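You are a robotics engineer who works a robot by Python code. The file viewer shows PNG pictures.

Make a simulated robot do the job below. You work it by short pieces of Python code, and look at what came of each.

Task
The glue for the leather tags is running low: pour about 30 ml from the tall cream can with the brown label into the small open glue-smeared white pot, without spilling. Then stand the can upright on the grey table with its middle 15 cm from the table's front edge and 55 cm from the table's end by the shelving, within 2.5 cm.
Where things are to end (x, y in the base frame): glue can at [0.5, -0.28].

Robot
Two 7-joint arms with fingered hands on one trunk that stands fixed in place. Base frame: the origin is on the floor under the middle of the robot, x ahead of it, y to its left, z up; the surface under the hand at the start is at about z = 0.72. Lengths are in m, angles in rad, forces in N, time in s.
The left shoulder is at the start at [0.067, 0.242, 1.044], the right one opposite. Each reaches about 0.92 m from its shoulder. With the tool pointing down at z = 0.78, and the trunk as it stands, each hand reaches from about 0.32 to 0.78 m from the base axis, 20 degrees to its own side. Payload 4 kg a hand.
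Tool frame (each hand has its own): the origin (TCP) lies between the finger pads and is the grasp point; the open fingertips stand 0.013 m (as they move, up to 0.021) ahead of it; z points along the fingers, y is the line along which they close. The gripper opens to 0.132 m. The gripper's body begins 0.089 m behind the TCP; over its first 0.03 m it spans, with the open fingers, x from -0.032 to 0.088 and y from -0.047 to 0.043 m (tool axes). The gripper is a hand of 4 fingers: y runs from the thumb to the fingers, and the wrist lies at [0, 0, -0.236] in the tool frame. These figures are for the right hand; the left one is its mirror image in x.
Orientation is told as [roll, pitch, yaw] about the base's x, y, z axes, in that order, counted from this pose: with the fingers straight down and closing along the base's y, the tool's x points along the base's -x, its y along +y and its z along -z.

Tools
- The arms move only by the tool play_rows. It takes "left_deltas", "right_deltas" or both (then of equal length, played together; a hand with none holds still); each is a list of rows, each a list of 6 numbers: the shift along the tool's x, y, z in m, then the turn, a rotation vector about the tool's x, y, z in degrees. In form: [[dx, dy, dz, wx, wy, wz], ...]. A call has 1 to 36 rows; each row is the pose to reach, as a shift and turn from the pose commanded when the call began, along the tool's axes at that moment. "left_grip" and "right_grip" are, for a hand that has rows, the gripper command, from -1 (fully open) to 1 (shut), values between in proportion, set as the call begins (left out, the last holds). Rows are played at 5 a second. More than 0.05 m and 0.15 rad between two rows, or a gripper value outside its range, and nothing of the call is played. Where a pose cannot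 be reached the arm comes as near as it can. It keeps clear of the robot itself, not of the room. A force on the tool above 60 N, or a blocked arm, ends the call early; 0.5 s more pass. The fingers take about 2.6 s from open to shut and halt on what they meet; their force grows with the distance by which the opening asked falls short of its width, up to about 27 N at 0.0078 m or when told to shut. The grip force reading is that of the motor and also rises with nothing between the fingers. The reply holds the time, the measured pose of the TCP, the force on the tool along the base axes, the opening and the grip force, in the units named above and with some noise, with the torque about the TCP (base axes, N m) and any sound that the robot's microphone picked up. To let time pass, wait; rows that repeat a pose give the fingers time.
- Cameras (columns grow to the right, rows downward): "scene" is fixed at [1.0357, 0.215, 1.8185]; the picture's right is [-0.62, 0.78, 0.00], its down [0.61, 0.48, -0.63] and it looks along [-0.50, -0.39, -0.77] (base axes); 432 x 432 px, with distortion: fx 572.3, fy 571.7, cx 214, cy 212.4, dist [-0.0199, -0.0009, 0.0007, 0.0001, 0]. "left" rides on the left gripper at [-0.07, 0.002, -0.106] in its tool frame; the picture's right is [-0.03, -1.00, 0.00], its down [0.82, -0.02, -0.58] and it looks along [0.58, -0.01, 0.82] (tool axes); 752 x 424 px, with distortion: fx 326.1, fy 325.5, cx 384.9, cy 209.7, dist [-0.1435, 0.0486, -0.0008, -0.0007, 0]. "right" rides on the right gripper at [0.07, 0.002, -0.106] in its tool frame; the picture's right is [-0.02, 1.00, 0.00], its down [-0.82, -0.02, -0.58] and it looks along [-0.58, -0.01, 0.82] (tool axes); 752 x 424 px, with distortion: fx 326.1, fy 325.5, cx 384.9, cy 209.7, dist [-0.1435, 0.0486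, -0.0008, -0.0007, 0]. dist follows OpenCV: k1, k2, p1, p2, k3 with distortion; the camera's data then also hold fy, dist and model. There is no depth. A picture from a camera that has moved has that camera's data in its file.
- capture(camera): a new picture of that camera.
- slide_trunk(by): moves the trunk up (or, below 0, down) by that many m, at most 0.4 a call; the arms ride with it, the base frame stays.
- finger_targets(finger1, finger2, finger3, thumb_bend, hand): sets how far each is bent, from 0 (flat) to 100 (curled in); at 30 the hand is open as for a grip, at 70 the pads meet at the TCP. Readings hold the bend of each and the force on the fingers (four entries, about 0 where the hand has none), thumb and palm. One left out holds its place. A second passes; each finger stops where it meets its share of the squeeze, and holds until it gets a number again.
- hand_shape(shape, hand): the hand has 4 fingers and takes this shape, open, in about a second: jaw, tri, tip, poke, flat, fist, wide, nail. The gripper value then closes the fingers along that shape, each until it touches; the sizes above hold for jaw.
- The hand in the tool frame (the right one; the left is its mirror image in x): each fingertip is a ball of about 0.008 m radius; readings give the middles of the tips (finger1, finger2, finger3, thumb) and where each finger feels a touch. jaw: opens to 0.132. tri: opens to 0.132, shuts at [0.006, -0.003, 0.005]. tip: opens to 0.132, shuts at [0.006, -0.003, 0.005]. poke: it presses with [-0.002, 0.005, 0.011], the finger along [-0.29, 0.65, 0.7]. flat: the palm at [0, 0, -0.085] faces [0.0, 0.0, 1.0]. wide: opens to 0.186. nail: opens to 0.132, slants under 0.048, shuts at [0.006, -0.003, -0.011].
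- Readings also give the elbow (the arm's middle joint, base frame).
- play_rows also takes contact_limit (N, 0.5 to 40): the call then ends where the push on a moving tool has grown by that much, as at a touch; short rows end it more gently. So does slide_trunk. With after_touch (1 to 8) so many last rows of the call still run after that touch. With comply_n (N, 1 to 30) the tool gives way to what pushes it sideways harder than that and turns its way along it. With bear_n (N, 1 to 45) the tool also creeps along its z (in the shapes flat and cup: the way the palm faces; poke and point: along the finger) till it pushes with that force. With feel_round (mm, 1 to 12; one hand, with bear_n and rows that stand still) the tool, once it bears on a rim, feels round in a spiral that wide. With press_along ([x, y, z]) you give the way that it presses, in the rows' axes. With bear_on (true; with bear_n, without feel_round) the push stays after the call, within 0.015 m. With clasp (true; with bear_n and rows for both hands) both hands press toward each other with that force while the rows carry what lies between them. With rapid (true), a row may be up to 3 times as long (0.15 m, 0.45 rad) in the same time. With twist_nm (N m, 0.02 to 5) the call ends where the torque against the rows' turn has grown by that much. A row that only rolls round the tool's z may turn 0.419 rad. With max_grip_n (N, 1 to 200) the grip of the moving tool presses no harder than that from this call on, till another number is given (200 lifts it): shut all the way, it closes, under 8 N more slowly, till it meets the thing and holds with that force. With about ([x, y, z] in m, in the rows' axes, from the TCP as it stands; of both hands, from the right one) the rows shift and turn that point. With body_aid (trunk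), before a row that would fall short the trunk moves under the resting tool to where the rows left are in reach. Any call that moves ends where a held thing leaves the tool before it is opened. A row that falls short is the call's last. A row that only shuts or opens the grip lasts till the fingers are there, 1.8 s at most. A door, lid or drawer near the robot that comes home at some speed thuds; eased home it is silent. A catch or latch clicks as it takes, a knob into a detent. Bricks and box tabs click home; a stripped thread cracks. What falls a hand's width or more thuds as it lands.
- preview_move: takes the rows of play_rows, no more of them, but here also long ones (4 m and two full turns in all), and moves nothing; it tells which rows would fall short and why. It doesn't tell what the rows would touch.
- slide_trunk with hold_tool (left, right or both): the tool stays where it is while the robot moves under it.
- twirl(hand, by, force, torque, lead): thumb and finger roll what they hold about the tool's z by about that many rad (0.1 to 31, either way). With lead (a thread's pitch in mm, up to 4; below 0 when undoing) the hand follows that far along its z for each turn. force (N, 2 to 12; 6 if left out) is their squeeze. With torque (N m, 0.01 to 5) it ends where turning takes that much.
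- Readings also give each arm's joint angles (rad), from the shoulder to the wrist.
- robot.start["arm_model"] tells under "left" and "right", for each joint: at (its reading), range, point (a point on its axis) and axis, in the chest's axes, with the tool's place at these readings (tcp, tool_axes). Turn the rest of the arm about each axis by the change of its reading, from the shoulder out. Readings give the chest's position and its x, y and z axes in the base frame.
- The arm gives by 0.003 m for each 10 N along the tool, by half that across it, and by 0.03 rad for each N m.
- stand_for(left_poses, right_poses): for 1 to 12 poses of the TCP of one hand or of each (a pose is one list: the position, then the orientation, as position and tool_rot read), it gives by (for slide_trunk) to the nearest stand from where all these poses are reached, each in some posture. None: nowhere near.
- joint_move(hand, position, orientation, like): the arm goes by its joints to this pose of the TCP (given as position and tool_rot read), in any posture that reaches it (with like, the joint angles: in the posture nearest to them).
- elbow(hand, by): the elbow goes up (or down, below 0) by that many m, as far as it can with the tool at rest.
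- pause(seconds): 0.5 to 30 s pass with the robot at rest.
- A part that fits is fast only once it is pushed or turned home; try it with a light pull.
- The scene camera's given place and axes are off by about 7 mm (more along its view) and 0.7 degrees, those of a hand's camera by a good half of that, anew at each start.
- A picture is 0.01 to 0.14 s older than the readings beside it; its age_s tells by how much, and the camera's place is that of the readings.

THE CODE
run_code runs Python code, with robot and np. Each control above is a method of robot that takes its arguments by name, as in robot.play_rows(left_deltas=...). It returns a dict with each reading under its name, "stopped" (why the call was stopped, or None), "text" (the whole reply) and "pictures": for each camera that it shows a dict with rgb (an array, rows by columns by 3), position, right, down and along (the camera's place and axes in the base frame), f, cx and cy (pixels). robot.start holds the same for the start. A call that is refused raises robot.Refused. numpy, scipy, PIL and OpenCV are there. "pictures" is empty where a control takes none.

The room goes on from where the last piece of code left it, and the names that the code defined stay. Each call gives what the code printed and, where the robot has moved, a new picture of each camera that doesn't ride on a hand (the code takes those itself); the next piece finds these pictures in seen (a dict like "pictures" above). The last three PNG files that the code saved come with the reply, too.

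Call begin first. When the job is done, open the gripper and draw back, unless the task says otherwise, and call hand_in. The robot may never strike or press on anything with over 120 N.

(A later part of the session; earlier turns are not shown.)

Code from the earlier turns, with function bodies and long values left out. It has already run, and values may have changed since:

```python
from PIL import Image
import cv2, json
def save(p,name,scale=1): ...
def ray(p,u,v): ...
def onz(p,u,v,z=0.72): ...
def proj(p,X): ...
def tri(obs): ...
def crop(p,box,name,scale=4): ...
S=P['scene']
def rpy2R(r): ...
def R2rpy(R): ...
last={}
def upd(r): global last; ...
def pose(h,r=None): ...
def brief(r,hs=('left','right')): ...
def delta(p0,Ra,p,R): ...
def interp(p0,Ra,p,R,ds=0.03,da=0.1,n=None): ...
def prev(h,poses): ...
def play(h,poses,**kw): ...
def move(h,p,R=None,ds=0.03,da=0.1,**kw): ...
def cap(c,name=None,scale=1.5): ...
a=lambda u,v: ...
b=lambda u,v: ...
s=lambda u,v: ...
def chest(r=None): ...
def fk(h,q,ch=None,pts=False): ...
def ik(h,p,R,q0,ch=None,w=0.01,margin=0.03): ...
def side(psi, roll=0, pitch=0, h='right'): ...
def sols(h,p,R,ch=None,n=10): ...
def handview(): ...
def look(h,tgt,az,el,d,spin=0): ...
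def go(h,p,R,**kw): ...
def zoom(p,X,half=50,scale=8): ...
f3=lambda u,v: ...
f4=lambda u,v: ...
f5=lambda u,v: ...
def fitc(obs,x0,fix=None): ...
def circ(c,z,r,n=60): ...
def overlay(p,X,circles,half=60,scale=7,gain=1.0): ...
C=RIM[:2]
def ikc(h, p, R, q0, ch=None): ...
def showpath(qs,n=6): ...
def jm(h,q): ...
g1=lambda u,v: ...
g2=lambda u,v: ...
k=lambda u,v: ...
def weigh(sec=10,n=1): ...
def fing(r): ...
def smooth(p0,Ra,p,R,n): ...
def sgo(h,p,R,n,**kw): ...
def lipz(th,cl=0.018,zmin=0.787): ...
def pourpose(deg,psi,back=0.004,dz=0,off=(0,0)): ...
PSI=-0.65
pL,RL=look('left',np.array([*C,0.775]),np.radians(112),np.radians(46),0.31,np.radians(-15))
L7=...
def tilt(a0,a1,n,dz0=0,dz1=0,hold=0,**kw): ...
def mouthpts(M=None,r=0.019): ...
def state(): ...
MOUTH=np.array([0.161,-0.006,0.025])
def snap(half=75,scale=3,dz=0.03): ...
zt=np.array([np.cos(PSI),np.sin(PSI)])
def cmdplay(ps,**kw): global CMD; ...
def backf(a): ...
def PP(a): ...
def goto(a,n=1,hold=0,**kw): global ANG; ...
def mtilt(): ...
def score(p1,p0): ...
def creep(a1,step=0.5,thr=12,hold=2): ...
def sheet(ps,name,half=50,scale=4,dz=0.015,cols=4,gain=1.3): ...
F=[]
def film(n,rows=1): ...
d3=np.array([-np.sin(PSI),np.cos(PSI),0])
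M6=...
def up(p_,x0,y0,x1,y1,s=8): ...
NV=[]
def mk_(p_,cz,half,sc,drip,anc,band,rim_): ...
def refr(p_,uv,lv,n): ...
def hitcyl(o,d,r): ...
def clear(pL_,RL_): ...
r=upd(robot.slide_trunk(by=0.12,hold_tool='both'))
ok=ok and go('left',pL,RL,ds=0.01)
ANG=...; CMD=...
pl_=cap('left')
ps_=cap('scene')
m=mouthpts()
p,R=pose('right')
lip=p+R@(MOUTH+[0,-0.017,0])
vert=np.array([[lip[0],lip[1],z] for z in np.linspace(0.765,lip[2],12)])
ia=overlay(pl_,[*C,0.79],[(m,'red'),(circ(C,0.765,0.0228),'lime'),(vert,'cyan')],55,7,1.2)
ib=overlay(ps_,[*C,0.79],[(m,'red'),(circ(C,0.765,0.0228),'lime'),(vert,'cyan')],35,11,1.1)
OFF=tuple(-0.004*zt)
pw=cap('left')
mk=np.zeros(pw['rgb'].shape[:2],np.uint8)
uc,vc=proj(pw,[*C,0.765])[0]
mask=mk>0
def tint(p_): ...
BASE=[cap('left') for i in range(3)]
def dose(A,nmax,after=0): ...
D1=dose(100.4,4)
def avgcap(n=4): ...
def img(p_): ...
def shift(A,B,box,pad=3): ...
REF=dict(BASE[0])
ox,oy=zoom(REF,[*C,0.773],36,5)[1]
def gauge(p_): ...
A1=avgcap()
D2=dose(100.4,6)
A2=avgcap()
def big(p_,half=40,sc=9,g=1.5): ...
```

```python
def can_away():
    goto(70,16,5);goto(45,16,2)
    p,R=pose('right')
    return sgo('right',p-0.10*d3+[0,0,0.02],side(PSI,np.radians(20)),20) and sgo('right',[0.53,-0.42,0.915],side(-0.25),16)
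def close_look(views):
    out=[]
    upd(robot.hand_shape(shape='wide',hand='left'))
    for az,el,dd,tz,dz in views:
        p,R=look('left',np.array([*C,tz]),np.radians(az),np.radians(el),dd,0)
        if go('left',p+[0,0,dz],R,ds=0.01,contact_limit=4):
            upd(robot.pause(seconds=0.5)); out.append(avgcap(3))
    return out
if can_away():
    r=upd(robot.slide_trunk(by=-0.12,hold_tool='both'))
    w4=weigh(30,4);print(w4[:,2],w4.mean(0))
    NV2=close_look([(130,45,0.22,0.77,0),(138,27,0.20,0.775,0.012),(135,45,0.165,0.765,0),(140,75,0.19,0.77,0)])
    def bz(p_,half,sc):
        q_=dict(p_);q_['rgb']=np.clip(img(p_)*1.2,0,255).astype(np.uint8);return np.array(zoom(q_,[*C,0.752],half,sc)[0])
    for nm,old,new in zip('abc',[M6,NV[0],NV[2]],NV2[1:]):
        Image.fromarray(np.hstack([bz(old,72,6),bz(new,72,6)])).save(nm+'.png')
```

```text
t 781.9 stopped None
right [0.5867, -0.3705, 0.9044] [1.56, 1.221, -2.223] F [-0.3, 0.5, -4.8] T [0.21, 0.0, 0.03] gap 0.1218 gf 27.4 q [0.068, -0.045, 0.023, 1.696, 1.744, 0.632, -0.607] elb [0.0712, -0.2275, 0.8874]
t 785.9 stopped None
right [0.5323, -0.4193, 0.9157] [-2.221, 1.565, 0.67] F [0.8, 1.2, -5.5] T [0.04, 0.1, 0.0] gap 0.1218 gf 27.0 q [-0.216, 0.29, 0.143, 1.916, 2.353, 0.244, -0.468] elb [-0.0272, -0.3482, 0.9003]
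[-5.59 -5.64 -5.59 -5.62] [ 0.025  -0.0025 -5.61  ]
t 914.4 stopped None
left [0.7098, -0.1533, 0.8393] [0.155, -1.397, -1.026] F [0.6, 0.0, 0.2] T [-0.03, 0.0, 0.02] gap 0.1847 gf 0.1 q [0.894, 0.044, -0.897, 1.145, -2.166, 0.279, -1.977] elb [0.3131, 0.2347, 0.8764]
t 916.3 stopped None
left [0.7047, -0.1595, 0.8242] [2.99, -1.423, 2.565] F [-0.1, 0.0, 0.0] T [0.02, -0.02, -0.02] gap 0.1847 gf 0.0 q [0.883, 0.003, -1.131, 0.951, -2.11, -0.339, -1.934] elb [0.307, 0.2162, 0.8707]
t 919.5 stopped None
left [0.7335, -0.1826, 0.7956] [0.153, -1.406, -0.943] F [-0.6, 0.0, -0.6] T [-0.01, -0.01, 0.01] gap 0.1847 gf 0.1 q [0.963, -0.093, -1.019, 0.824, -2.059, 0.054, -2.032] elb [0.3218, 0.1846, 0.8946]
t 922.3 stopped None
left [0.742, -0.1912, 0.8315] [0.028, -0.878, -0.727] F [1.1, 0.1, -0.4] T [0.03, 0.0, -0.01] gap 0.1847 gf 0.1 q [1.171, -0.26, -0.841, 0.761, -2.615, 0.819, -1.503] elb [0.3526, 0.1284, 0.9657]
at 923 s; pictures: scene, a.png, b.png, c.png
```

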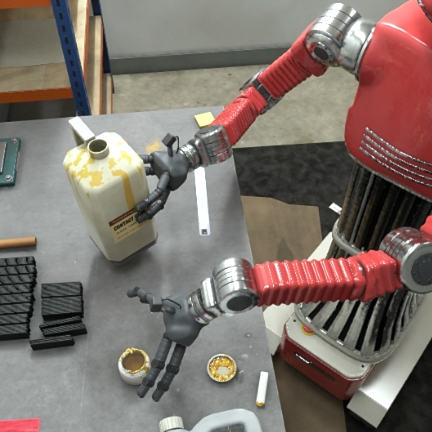

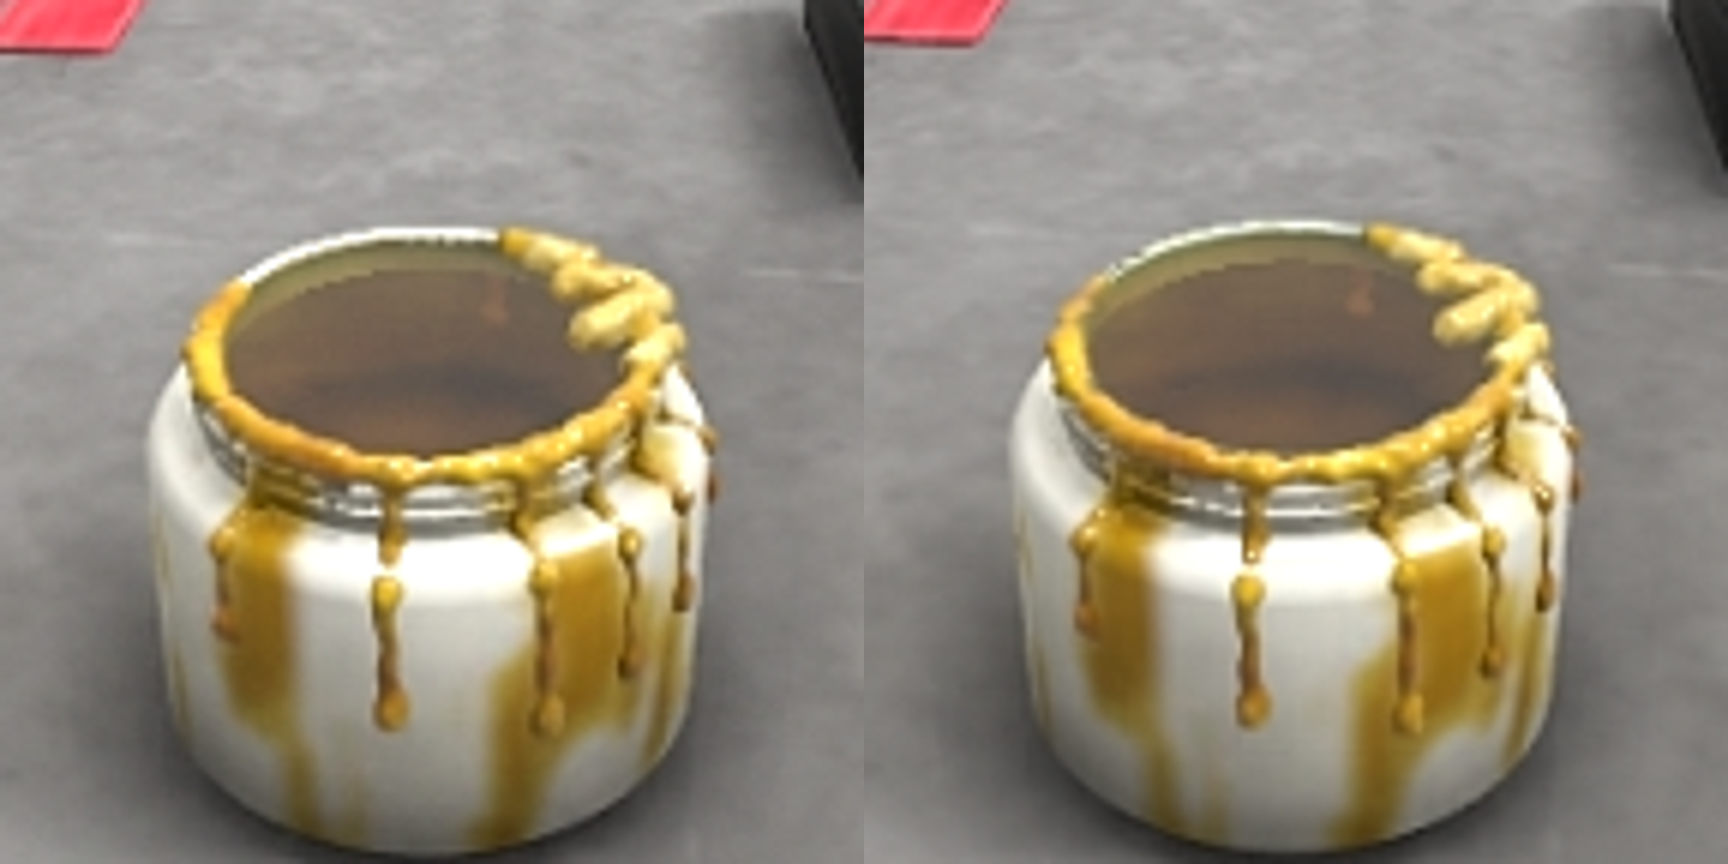

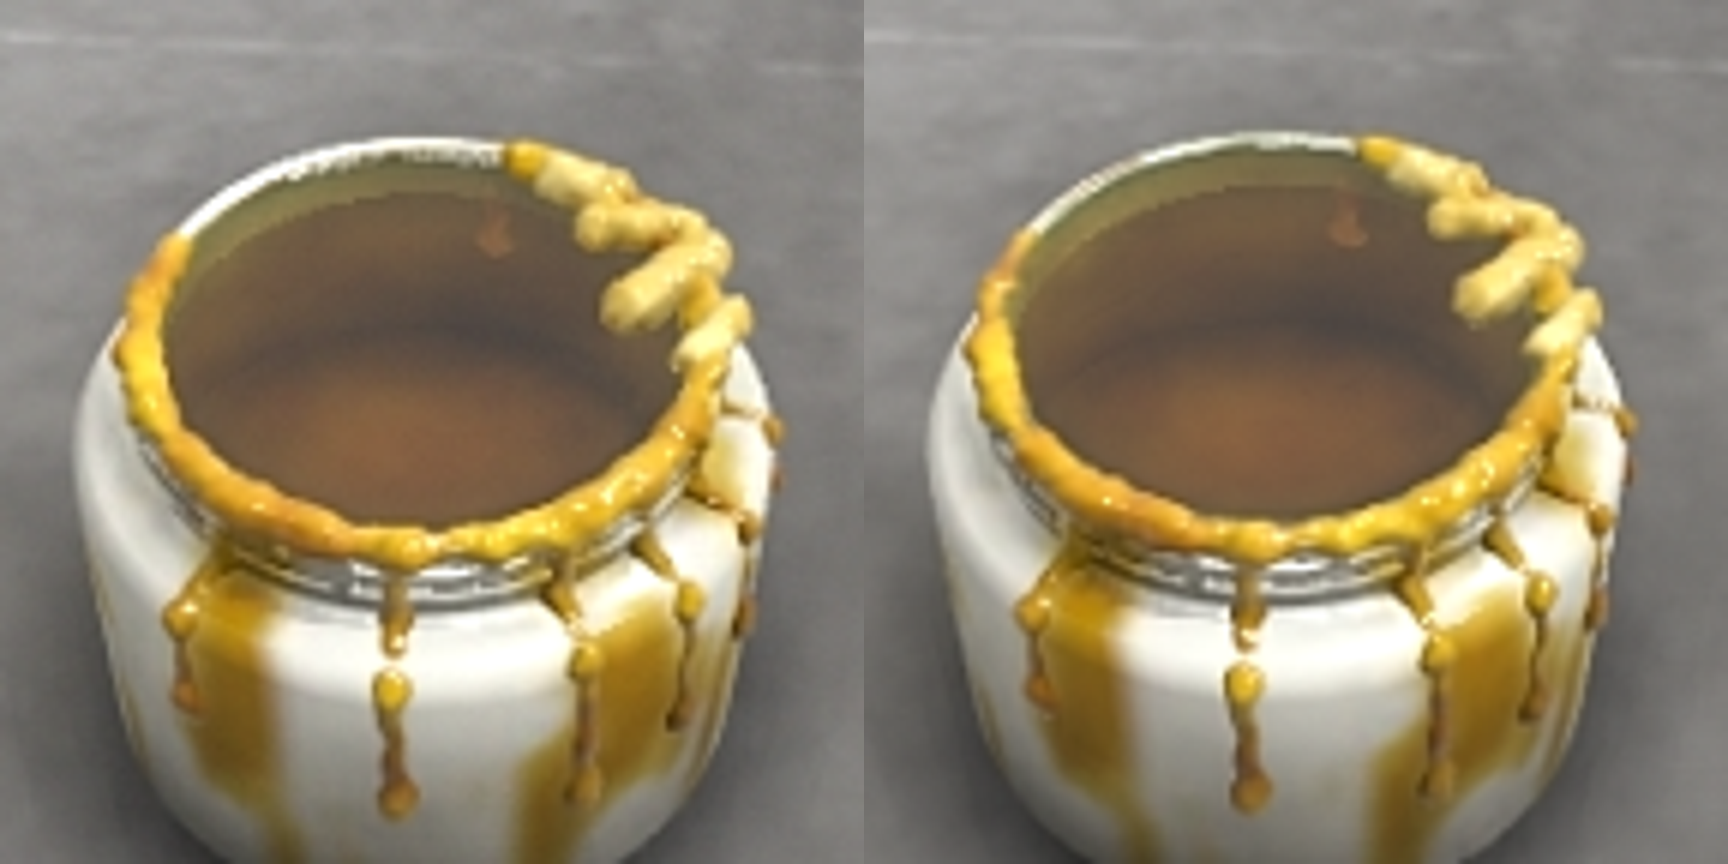

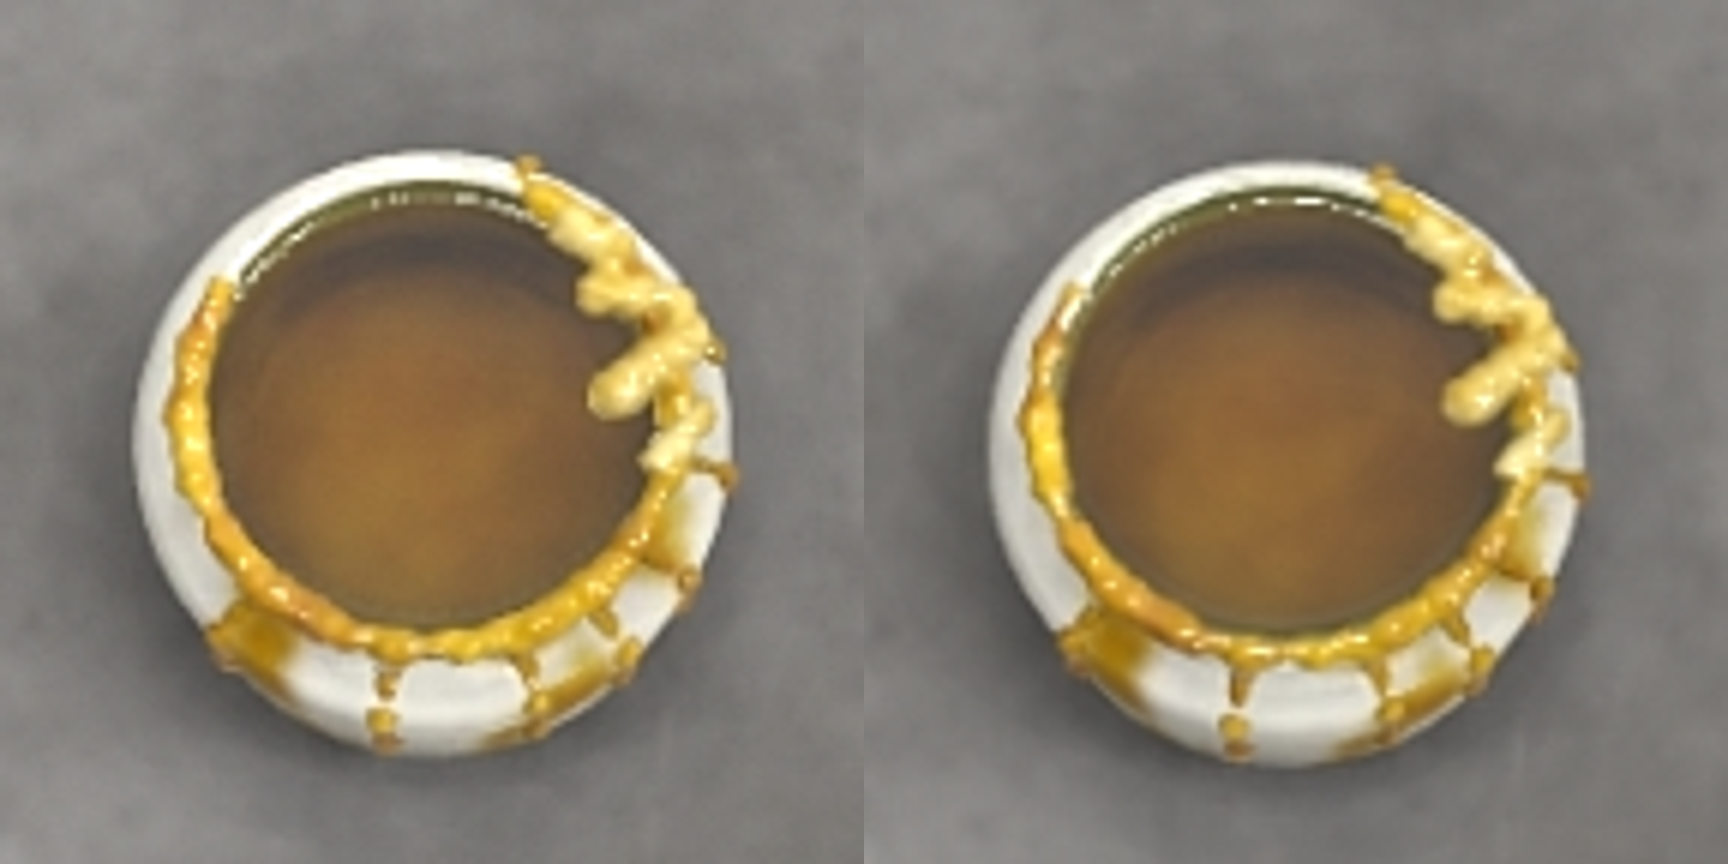

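```python
def back_to_pot():
    global ANG,CMD
    go('left',pose('left')[0]+[-0.02,0.02,0.05],pose('left')[1])
    ok=go('left',pL+[0,0.01,0.02],RL,ds=0.02)
    upd(robot.hand_shape(shape='jaw',hand='left'))
    r=upd(robot.slide_trunk(by=0.12,hold_tool='both'))
    ok=ok and go('left',pL,RL,ds=0.01)
    if ok and sgo('right',[0.61,-0.315,0.925],side(PSI),20):
        p,R=pourpose(40,PSI,back=0.011,dz=0.012,off=OFF)
        if sgo('right',p,R,20):
            play('right',[PP(a_) for a_ in np.linspace(42,60,10)]+[PP(60)]*2)
            play('right',[PP(60)]*2)
            ANG=60.;CMD=PP(60)
            goto(87,28,3);state();return True
def shift(A,B,box,pad=2):
    x0,y0,x1,y1=box;s_=20
    T=cv2.resize(A[y0:y1,x0:x1],None,fx=s_,fy=s_,interpolation=cv2.INTER_CUBIC)
    I=cv2.resize(B[y0-pad:y1+pad,x0-pad:x1+pad],None,fx=s_,fy=s_,interpolation=cv2.INTER_CUBIC)
    M=cv2.matchTemplate(I,T,cv2.TM_CCOEFF_NORMED);_,mx,_,loc=cv2.minMaxLoc(M)
    return np.array(loc)/s_-pad,round(mx,2)
gauge(A1);gauge(A2)
if back_to_pot():
    B0=avgcap(4);gauge(B0);SB0=cap('scene')
    m=mouthpts()
    ia=overlay(B0,[*C,0.79],[(m,'red'),(circ(C,0.765,0.0228),'lime')],55,7,1.2)
    ib=overlay(SB0,[*C,0.79],[(m,'red'),(circ(C,0.765,0.0228),'lime')],35,11,1.1)
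    Image.fromarray(np.hstack([np.array(ia),np.array(ib)])).save('a.png')
```

```text
drip (array([0.05, 0.  ]), 0.98) arc (array([ 0.05, -0.05]), 0.99) pot (array([0., 0.]), 1.0) -> rise mm: -0.0 0.2
drip (array([ 0.35, -0.4 ]), 0.95) arc (array([ 0.05, -0.3 ]), 0.98) pot (array([0., 0.]), 1.0) -> rise mm: 1.3 1.0
t 924.0 stopped None
left [0.7224, -0.1715, 0.8819] [0.028, -0.876, -0.727] F [0.3, -0.1, 0.0] T [0.0, 0.0, 0.01] gap 0.1847 gf 0.0 q [1.215, -0.105, -0.991, 1.052, -2.529, 0.96, -1.321] elb [0.3672, 0.1796, 0.9724]
t 926.7 stopped None
left [0.7074, -0.0754, 0.9274] [-0.643, -1.311, -0.373] F [0.5, -1.1, -0.8] T [0.02, 0.01, -0.04] gap 0.1847 gf 0.1 q [1.002, 0.262, -0.829, 1.351, -1.768, 0.569, -2.0] elb [0.3338, 0.3135, 0.9116]
t 932.3 stopped None
left [0.7074, -0.0852, 0.9124] [-0.671, -1.317, -0.351] F [0.3, -0.2, -0.1] T [-0.04, -0.01, -0.02] gap 0.1318 gf 0.0 q [0.803, 0.058, -0.668, 0.909, -1.408, 0.585, -2.74] elb [0.2933, 0.2413, 0.9932]
t 936.8 stopped None
right [0.6097, -0.3142, 0.9255] [-0.524, 1.568, 1.968] F [-0.4, 0.0, -6.4] T [0.07, 0.09, 0.01] gap 0.1218 gf 27.5 q [0.133, -0.133, -0.047, 1.667, 1.681, 0.707, -0.3] elb [0.0933, -0.1916, 0.8908]
t 941.7 stopped None
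right [0.6513, -0.2844, 0.8995] [1.574, 0.872, -2.219] F [0.2, -0.3, -6.2] T [0.26, -0.05, 0.0] gap 0.1218 gf 27.3 q [0.265, -0.129, -0.108, 1.41, 1.548, 0.782, -0.803] elb [0.1353, -0.1951, 0.9]
t 952.1 tilt 86.91 lip [ 0.7451 -0.2028  0.8167] rel [-0.0073 -0.0021] F [-0.1, -0.6, -5.1] stop None
drip (array([1.4, 2. ]), 0.91) arc (array([1.2, 2. ]), 0.95) pot (array([1.15, 2.  ]), 0.9) -> rise mm: -0.0 -0.0
at 953 s; pictures: scene, a.png
```

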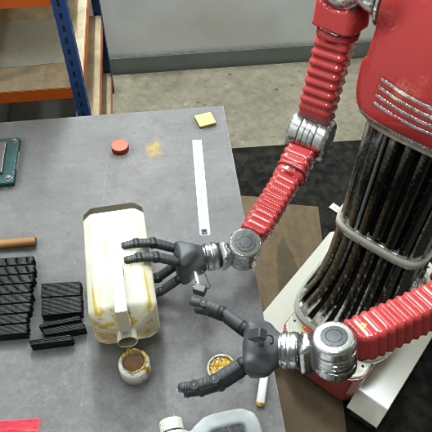

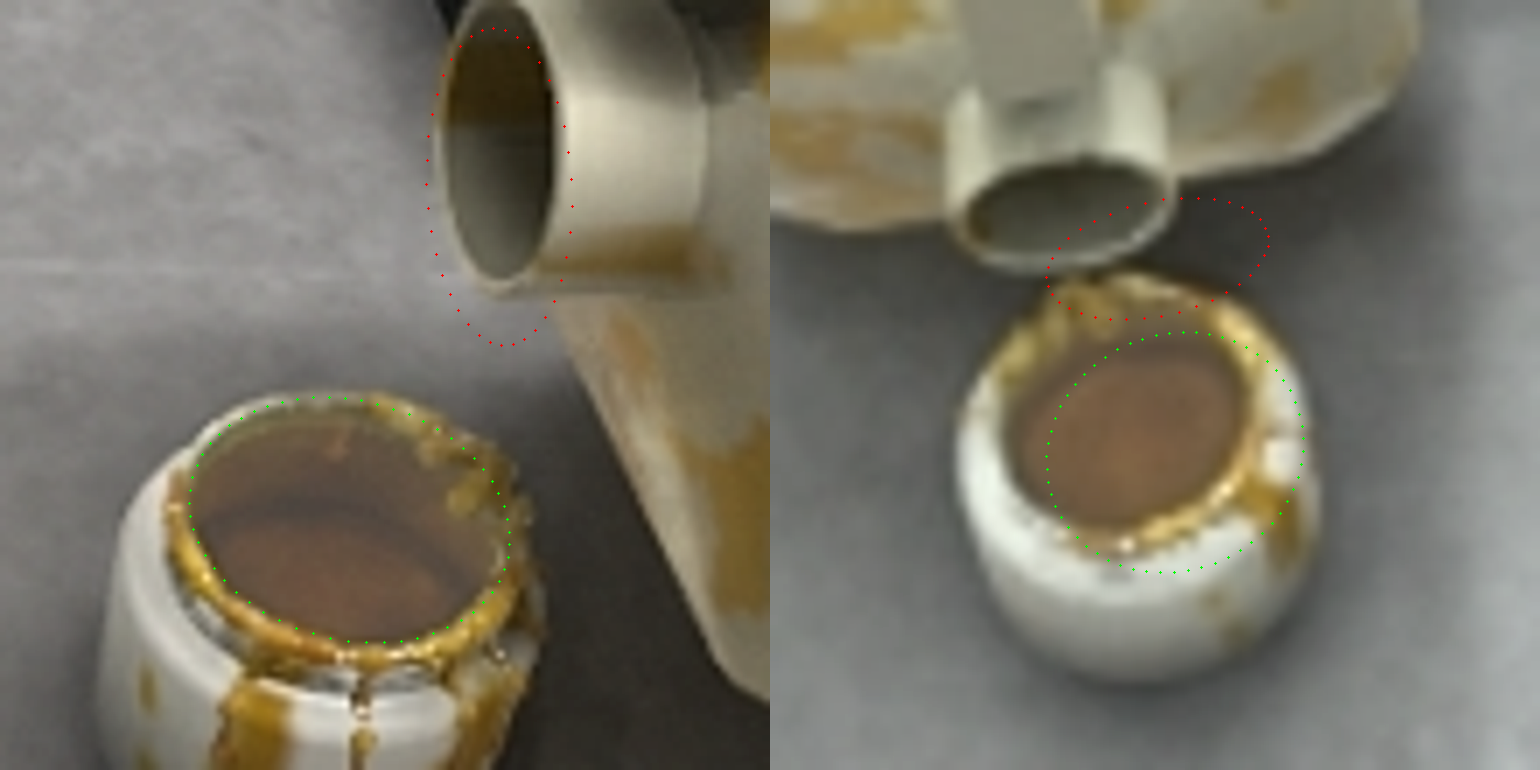

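```python
OFF=tuple(-0.008*zt)
goto(87,3,3)
REF=avgcap(5);ox,oy=zoom(REF,[*C,0.773],36,5)[1];SB0=cap('scene')
mk=np.zeros(pw['rgb'].shape[:2],np.uint8);cv2.fillPoly(mk,[proj(REF,circ(C,0.765,0.0155)).round().astype(np.int32)],1)
uc,vc=proj(REF,[*C,0.765])[0];mk[:int(vc)-4]=0;mask=mk>0
D3=dose(100.4,5)
A3=avgcap(5);gauge(A3)
sheet([g[2] for g in D3],'a.png',half=36,scale=5,dz=0.008,cols=4,gain=1.6)
Image.fromarray(np.hstack([big(REF,46,8),big(A3,46,8)])).save('b.png')
```

```text
[(957.5, np.float64(99.28), np.float64(0.821)), (958.8, np.float64(100.31), np.float64(0.823)), (959.8, np.float64(100.31), np.float64(0.825)), (960.7, np.float64(100.31), np.float64(0.827)), (961.3, np.float64(100.31), np.float64(0.828)), (961.6, np.float64(100.31), np.float64(0.826)), (962.9, np.float64(86.91), np.float64(0.822)), (969.6, np.float64(86.68), np.float64(0.819))]
drip (array([0.05, 0.05]), 0.97) arc (array([-0.05, -0.05]), 0.99) pot (array([0., 0.]), 0.99) -> rise mm: -0.2 0.2
at 970 s; pictures: scene, a.png, b.png
```

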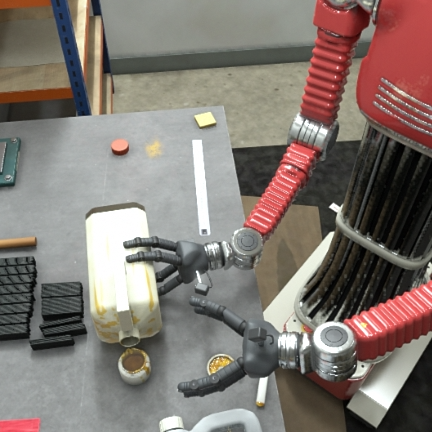

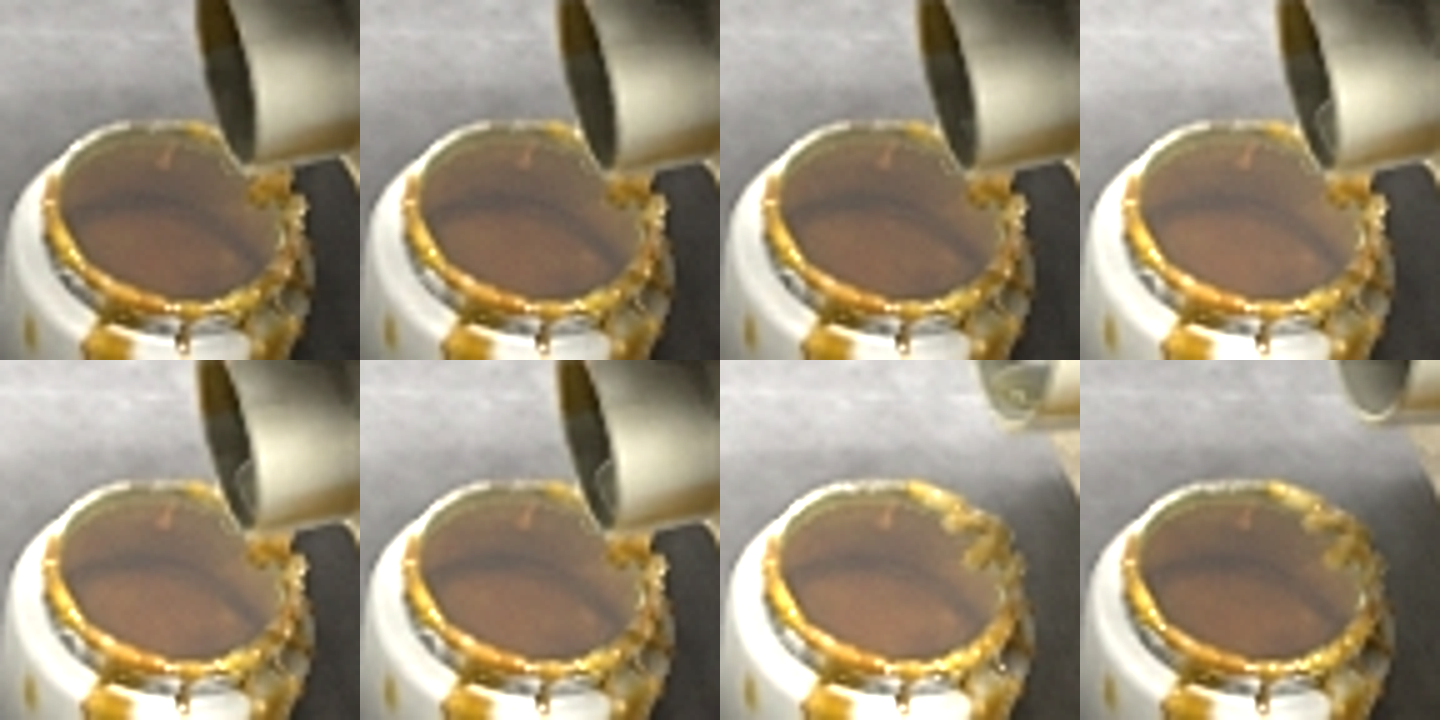

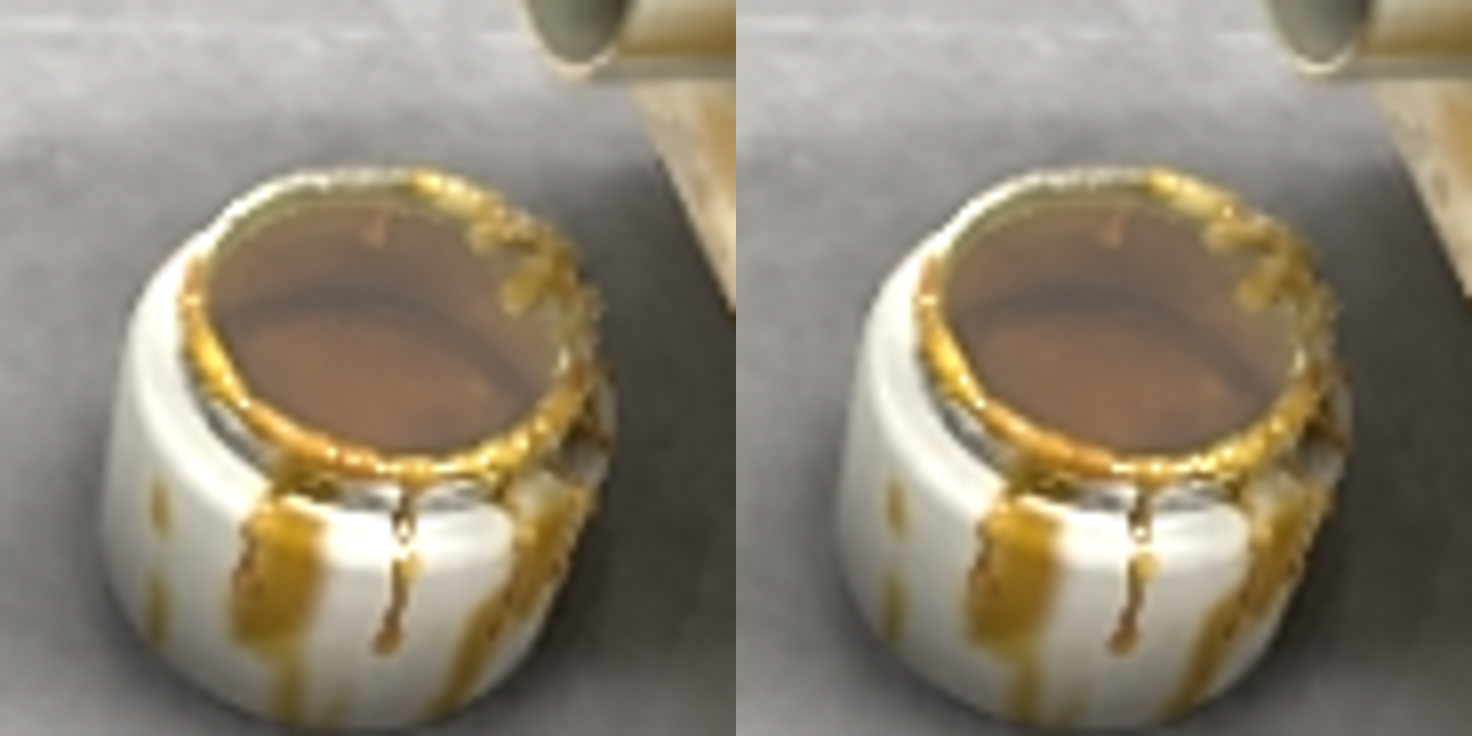

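```python
def dose2(A,extra=0):
    G_=[]
    goto(97,8,0);goto(99.5,4,1);p_=cap('left');t0_=tint(p_);G_.append((last['time'],mtilt(),p_))
    ts=last['time']
    while True:
        goto(A,1,0);p_=cap('left');a_=mtilt();G_.append((last['time'],a_,p_))
        T=np.interp(a_,[100.1,100.3,100.75,101.2],[8,6.5,4.0,2.2])+extra
        if tint(p_)>t0_+0.022: print('flow seen');break
        if last['time']-ts>T: break
    goto(87,5,0);G_.append((last['time'],mtilt(),cap('left')))
    upd(robot.pause(seconds=6));G_.append((last['time'],mtilt(),cap('left')))
    print([(g[0],float(round(g[1],2)),float(round(tint(g[2]),3))) for g in G_]);return G_
D4=dose2(100.7)
A4=avgcap(5);gauge(A4)
sheet([g[2] for g in D4[-8:]],'a.png',half=36,scale=5,dz=0.008,cols=4,gain=1.6)
Image.fromarray(np.hstack([big(REF,46,8),big(A4,46,8)])).save('b.png')
```

```text
[(973.0, 99.45, 0.829), (974.3, 100.77, 0.828), (975.2, 100.83, 0.827), (976.2, 100.83, 0.826), (977.2, 100.83, 0.829), (979.4, 86.68, 0.855), (986.0, 86.73, 0.82)]
drip (array([0.  , 0.05]), 0.97) arc (array([0.05, 0.  ]), 0.99) pot (array([0., 0.]), 1.0) -> rise mm: -0.2 -0.0
at 986 s; pictures: scene, a.png, b.png
```

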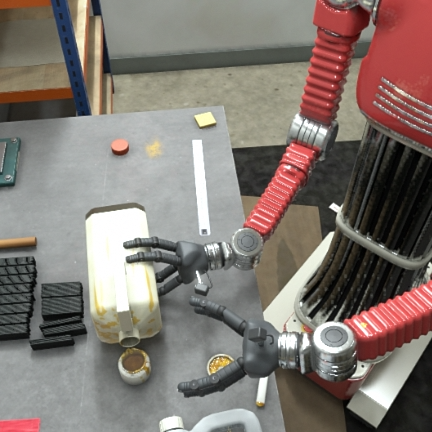

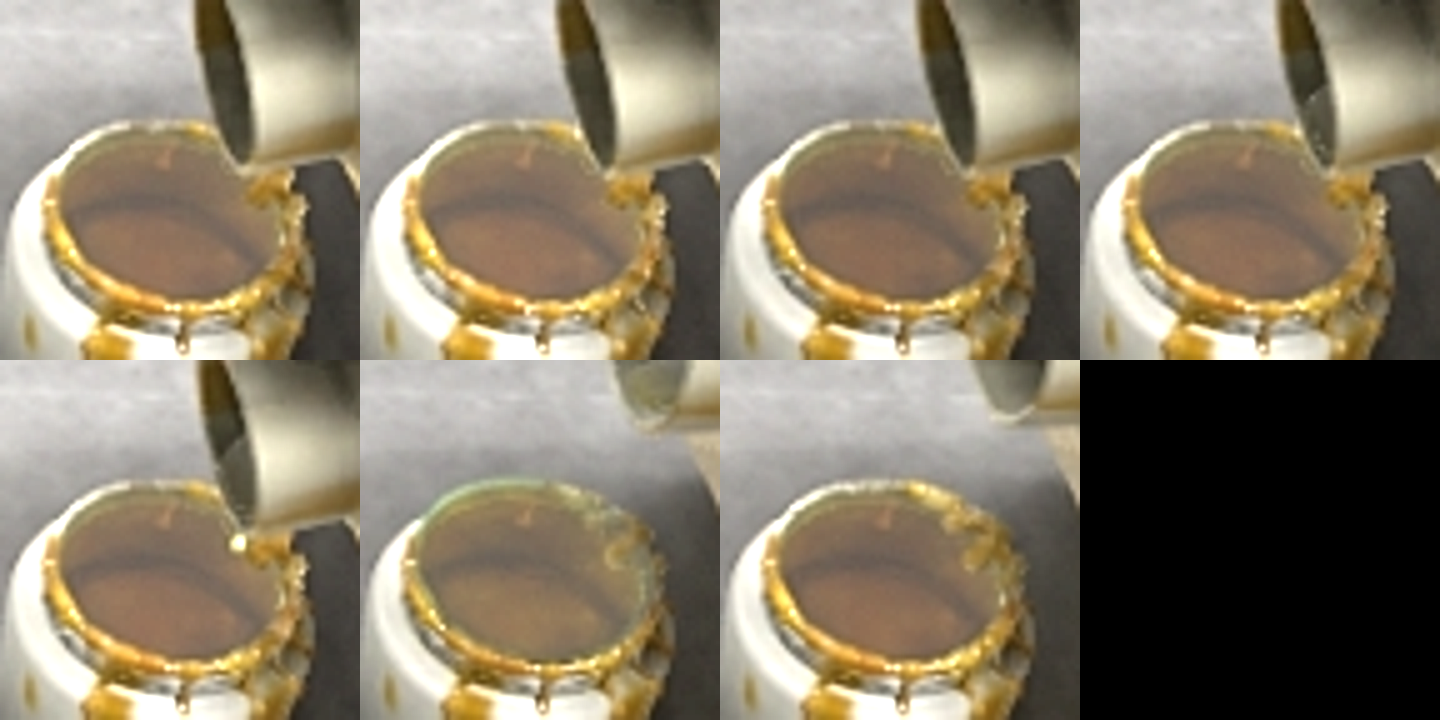

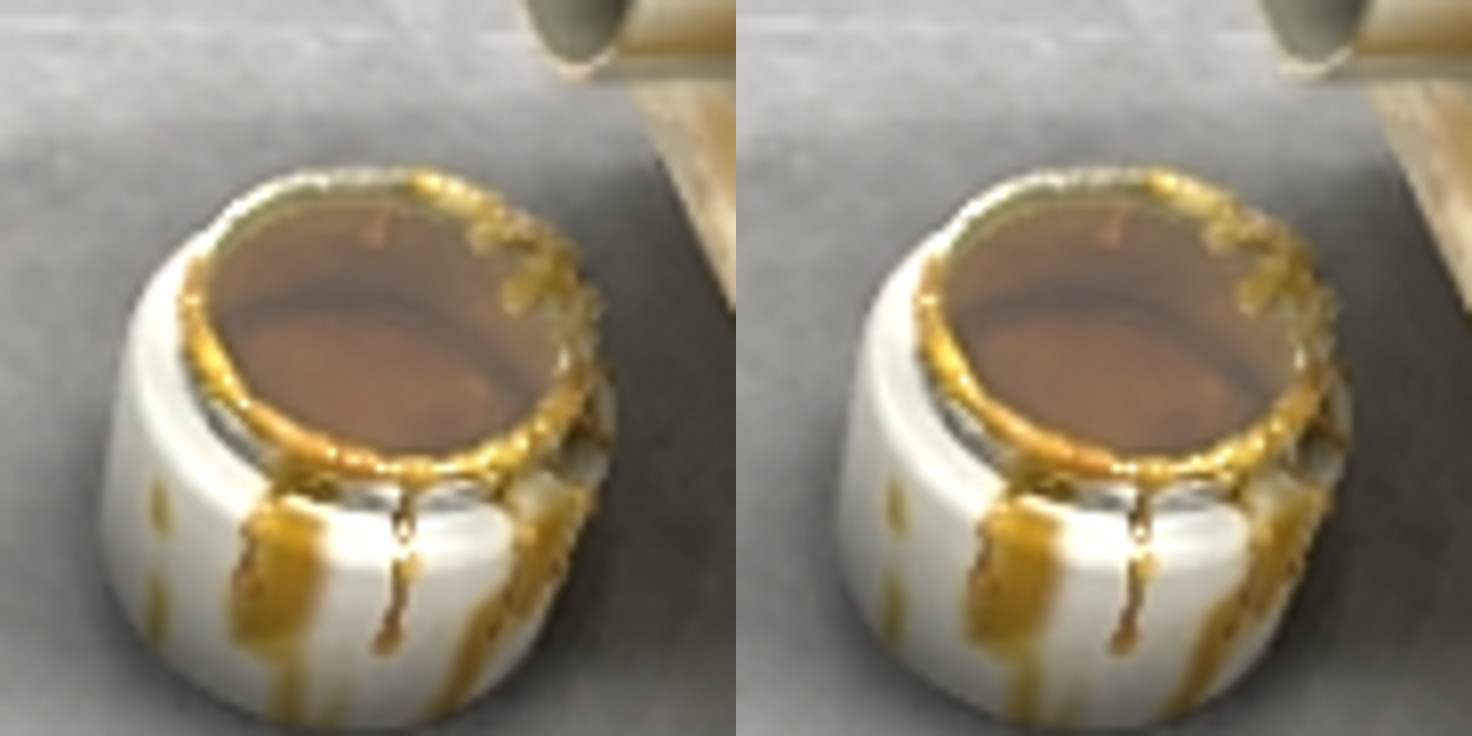

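```python
SB1=cap('scene')
can_away()
A5=avgcap(4)
SB2=avgcap(1) if False else cap('scene')
ia=zoom(S,[*C,0.745],40,9)[0];ib=zoom(SB2,[*C,0.745],40,9)[0]
Image.fromarray(np.hstack([np.array(ia),np.array(ib)])).save('a.png')
Image.fromarray(np.hstack([big(L7,70,6,1.4),big(A5,70,6,1.4)])).save('b.png')
R8=cap('right','c.png')
```

```text
t 998.9 stopped None
right [0.5834, -0.3659, 0.9063] [1.569, 1.221, -2.227] F [0.7, -0.4, -6.6] T [0.15, 0.01, 0.04] gap 0.1218 gf 26.9 q [0.056, -0.037, -0.002, 1.709, 1.737, 0.667, -0.595] elb [0.0664, -0.2322, 0.8819]
t 1002.9 stopped None
right [0.5297, -0.4211, 0.9167] [2.579, 1.567, -0.814] F [-0.1, 0.6, -5.4] T [0.06, 0.13, 0.0] gap 0.1218 gf 26.8 q [-0.222, 0.3, 0.14, 1.918, 2.33, 0.25, -0.442] elb [-0.0287, -0.3492, 0.901]
at 1005 s; pictures: scene, a.png, b.png, c.png
```

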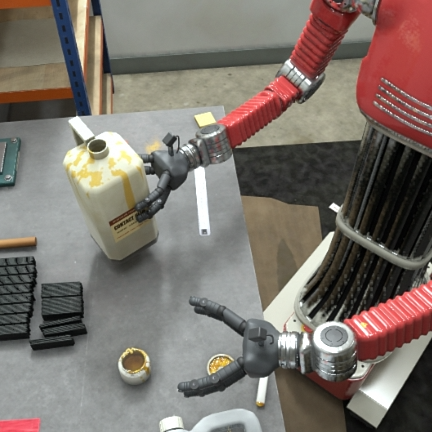

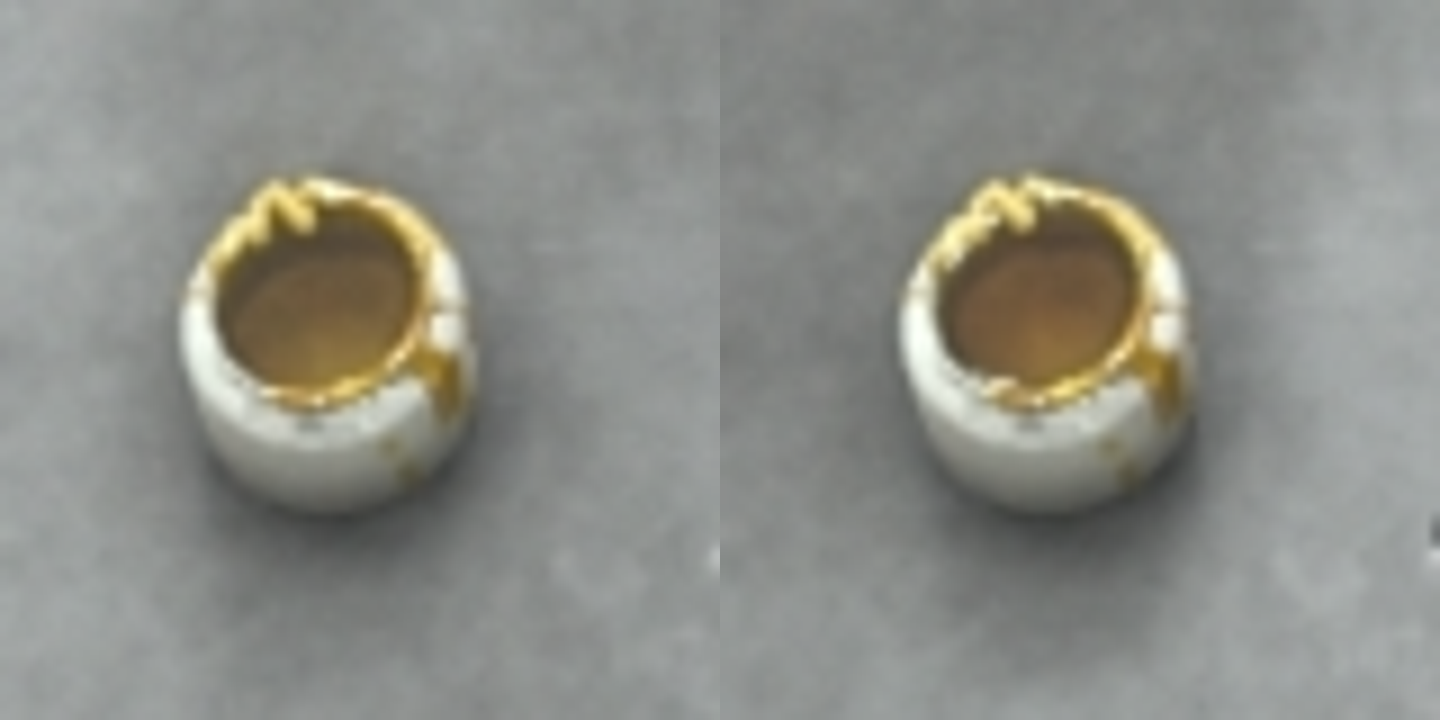

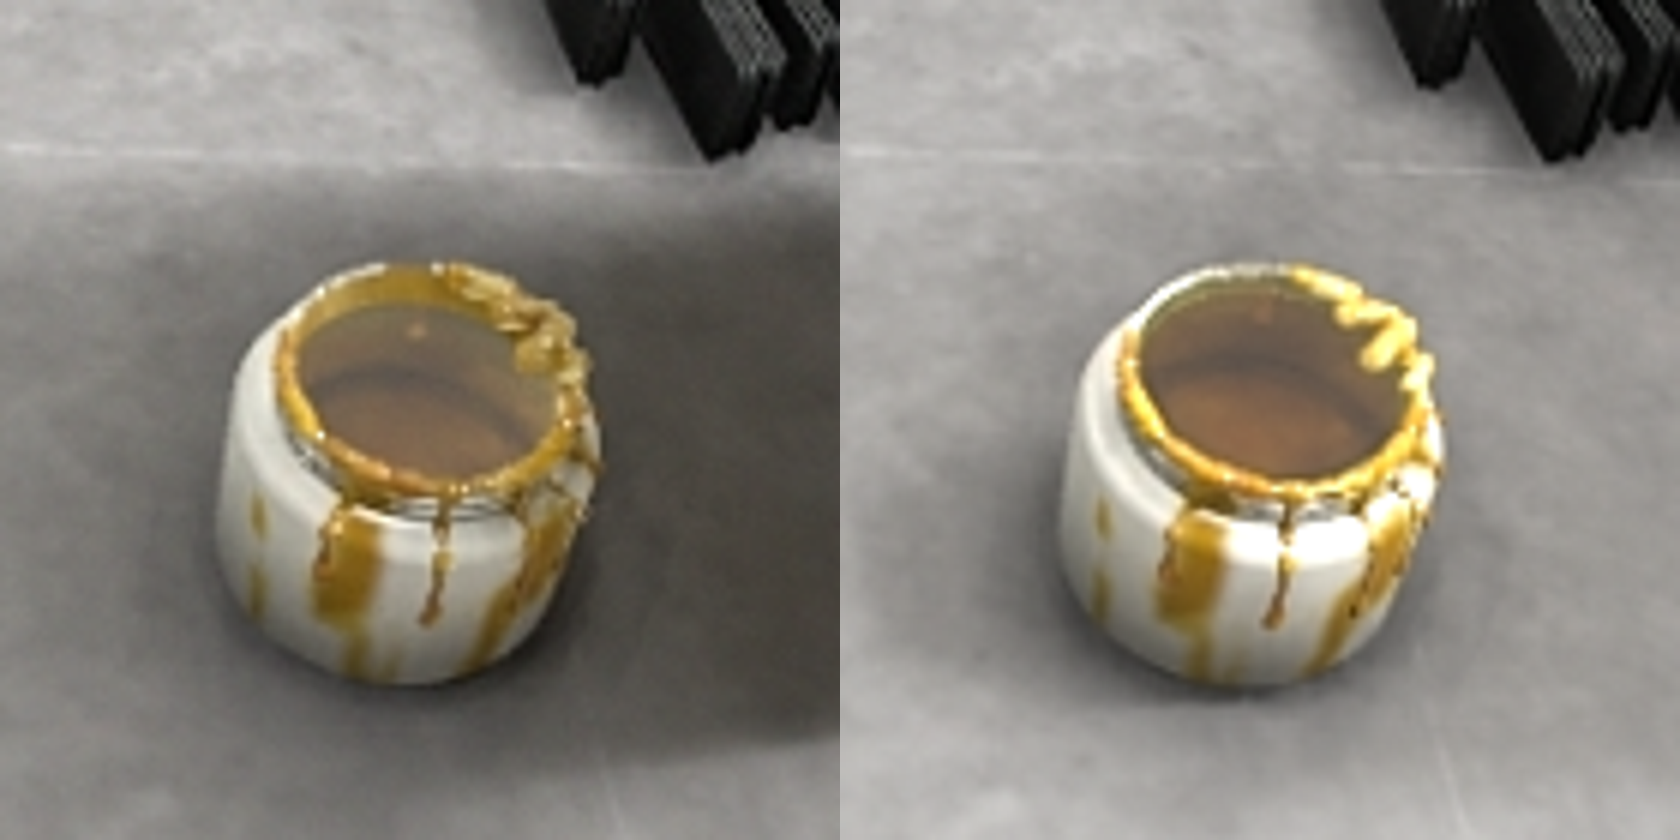

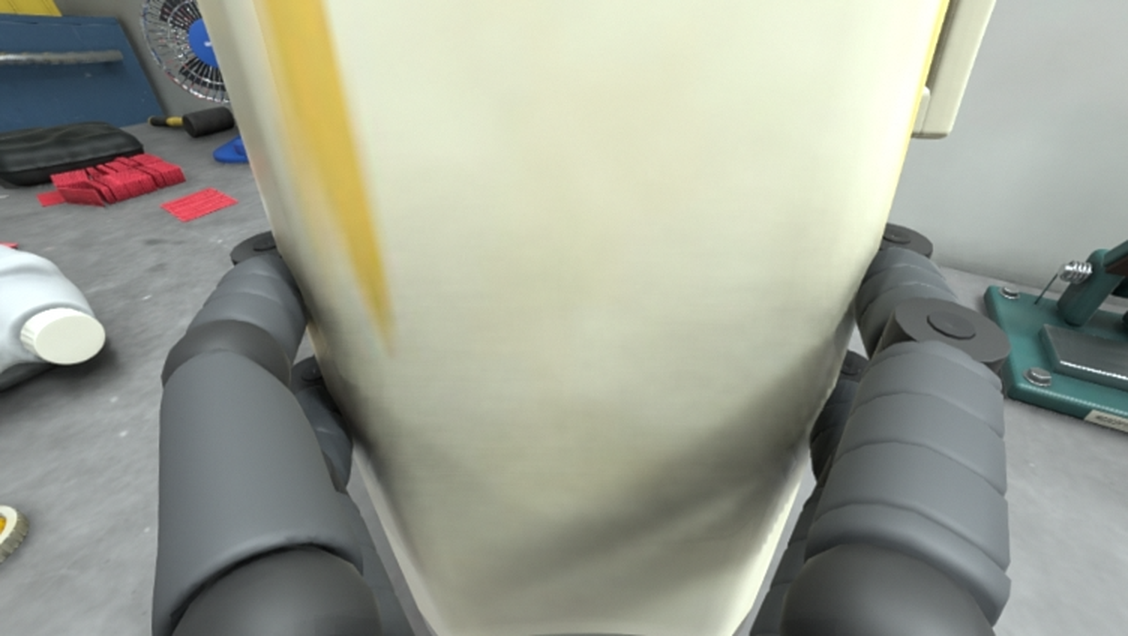

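```python
r=upd(robot.slide_trunk(by=-0.12,hold_tool='both'))
NV3=close_look([(135,45,0.165,0.765,0),(140,75,0.19,0.77,0)])
p,R=pose('left')
TV=[]
for sh in ([0.03,-0.06,0.0],[-0.05,-0.10,0.0]):
    if go('left',p+np.array(sh),R,ds=0.01,contact_limit=4):
        upd(robot.pause(seconds=0.5));TV.append(avgcap(3));print(TV[-1]['position'])
Image.fromarray(np.hstack([bz(NV2[2],80,5),bz(NV3[0],80,5)])).save('a.png')
Image.fromarray(np.hstack([bz(NV2[3],100,4),bz(NV3[1],100,4)])).save('b.png')
if TV: Image.fromarray(np.hstack([bz(t_,100,4) for t_ in TV])).save('c.png')
```

```text
t 1015.2 stopped None
left [0.7336, -0.1831, 0.7934] [0.124, -1.398, -0.916] F [0.7, 0.7, 0.3] T [0.0, 0.01, 0.01] gap 0.1846 gf 0.0 q [0.965, -0.093, -1.016, 0.822, -1.963, 0.061, -2.124] elb [0.3213, 0.1838, 0.8964]
t 1018.3 stopped None
left [0.7418, -0.1944, 0.8348] [0.033, -0.879, -0.736] F [-0.6, 0.2, -0.3] T [-0.06, -0.01, -0.03] gap 0.1846 gf 0.1 q [1.157, -0.267, -0.806, 0.777, -2.644, 0.836, -1.52] elb [0.3486, 0.1258, 0.9632]
left hand would fall short: row 2, 3 (row 2: the arm would meet the robot's body; short by 0.022 m and 0.0 rad; the last pose is in reach with the trunk moved by -0.15 m; with body_aid the robot looks for a place from which the rows are in reach)
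left fingertips at the last pose, as now bent (base frame): [[0.84, -0.178, 0.858], [0.823, -0.162, 0.83], [0.691, -0.317, 0.825], [0.708, -0.33, 0.855]]
left hand would fall short: row 4 (row 4: the arm would meet the robot's body; short by 0.022 m and 0.0 rad; the last pose is in reach with the trunk moved by -0.15 m; with body_aid the robot looks for a place from which the rows are in reach)
left fingertips at the last pose, as now bent (base frame): [[0.76, -0.218, 0.858], [0.743, -0.202, 0.83], [0.611, -0.357, 0.825], [0.628, -0.371, 0.854]]
at 1019 s; pictures: scene, a.png, b.png
```

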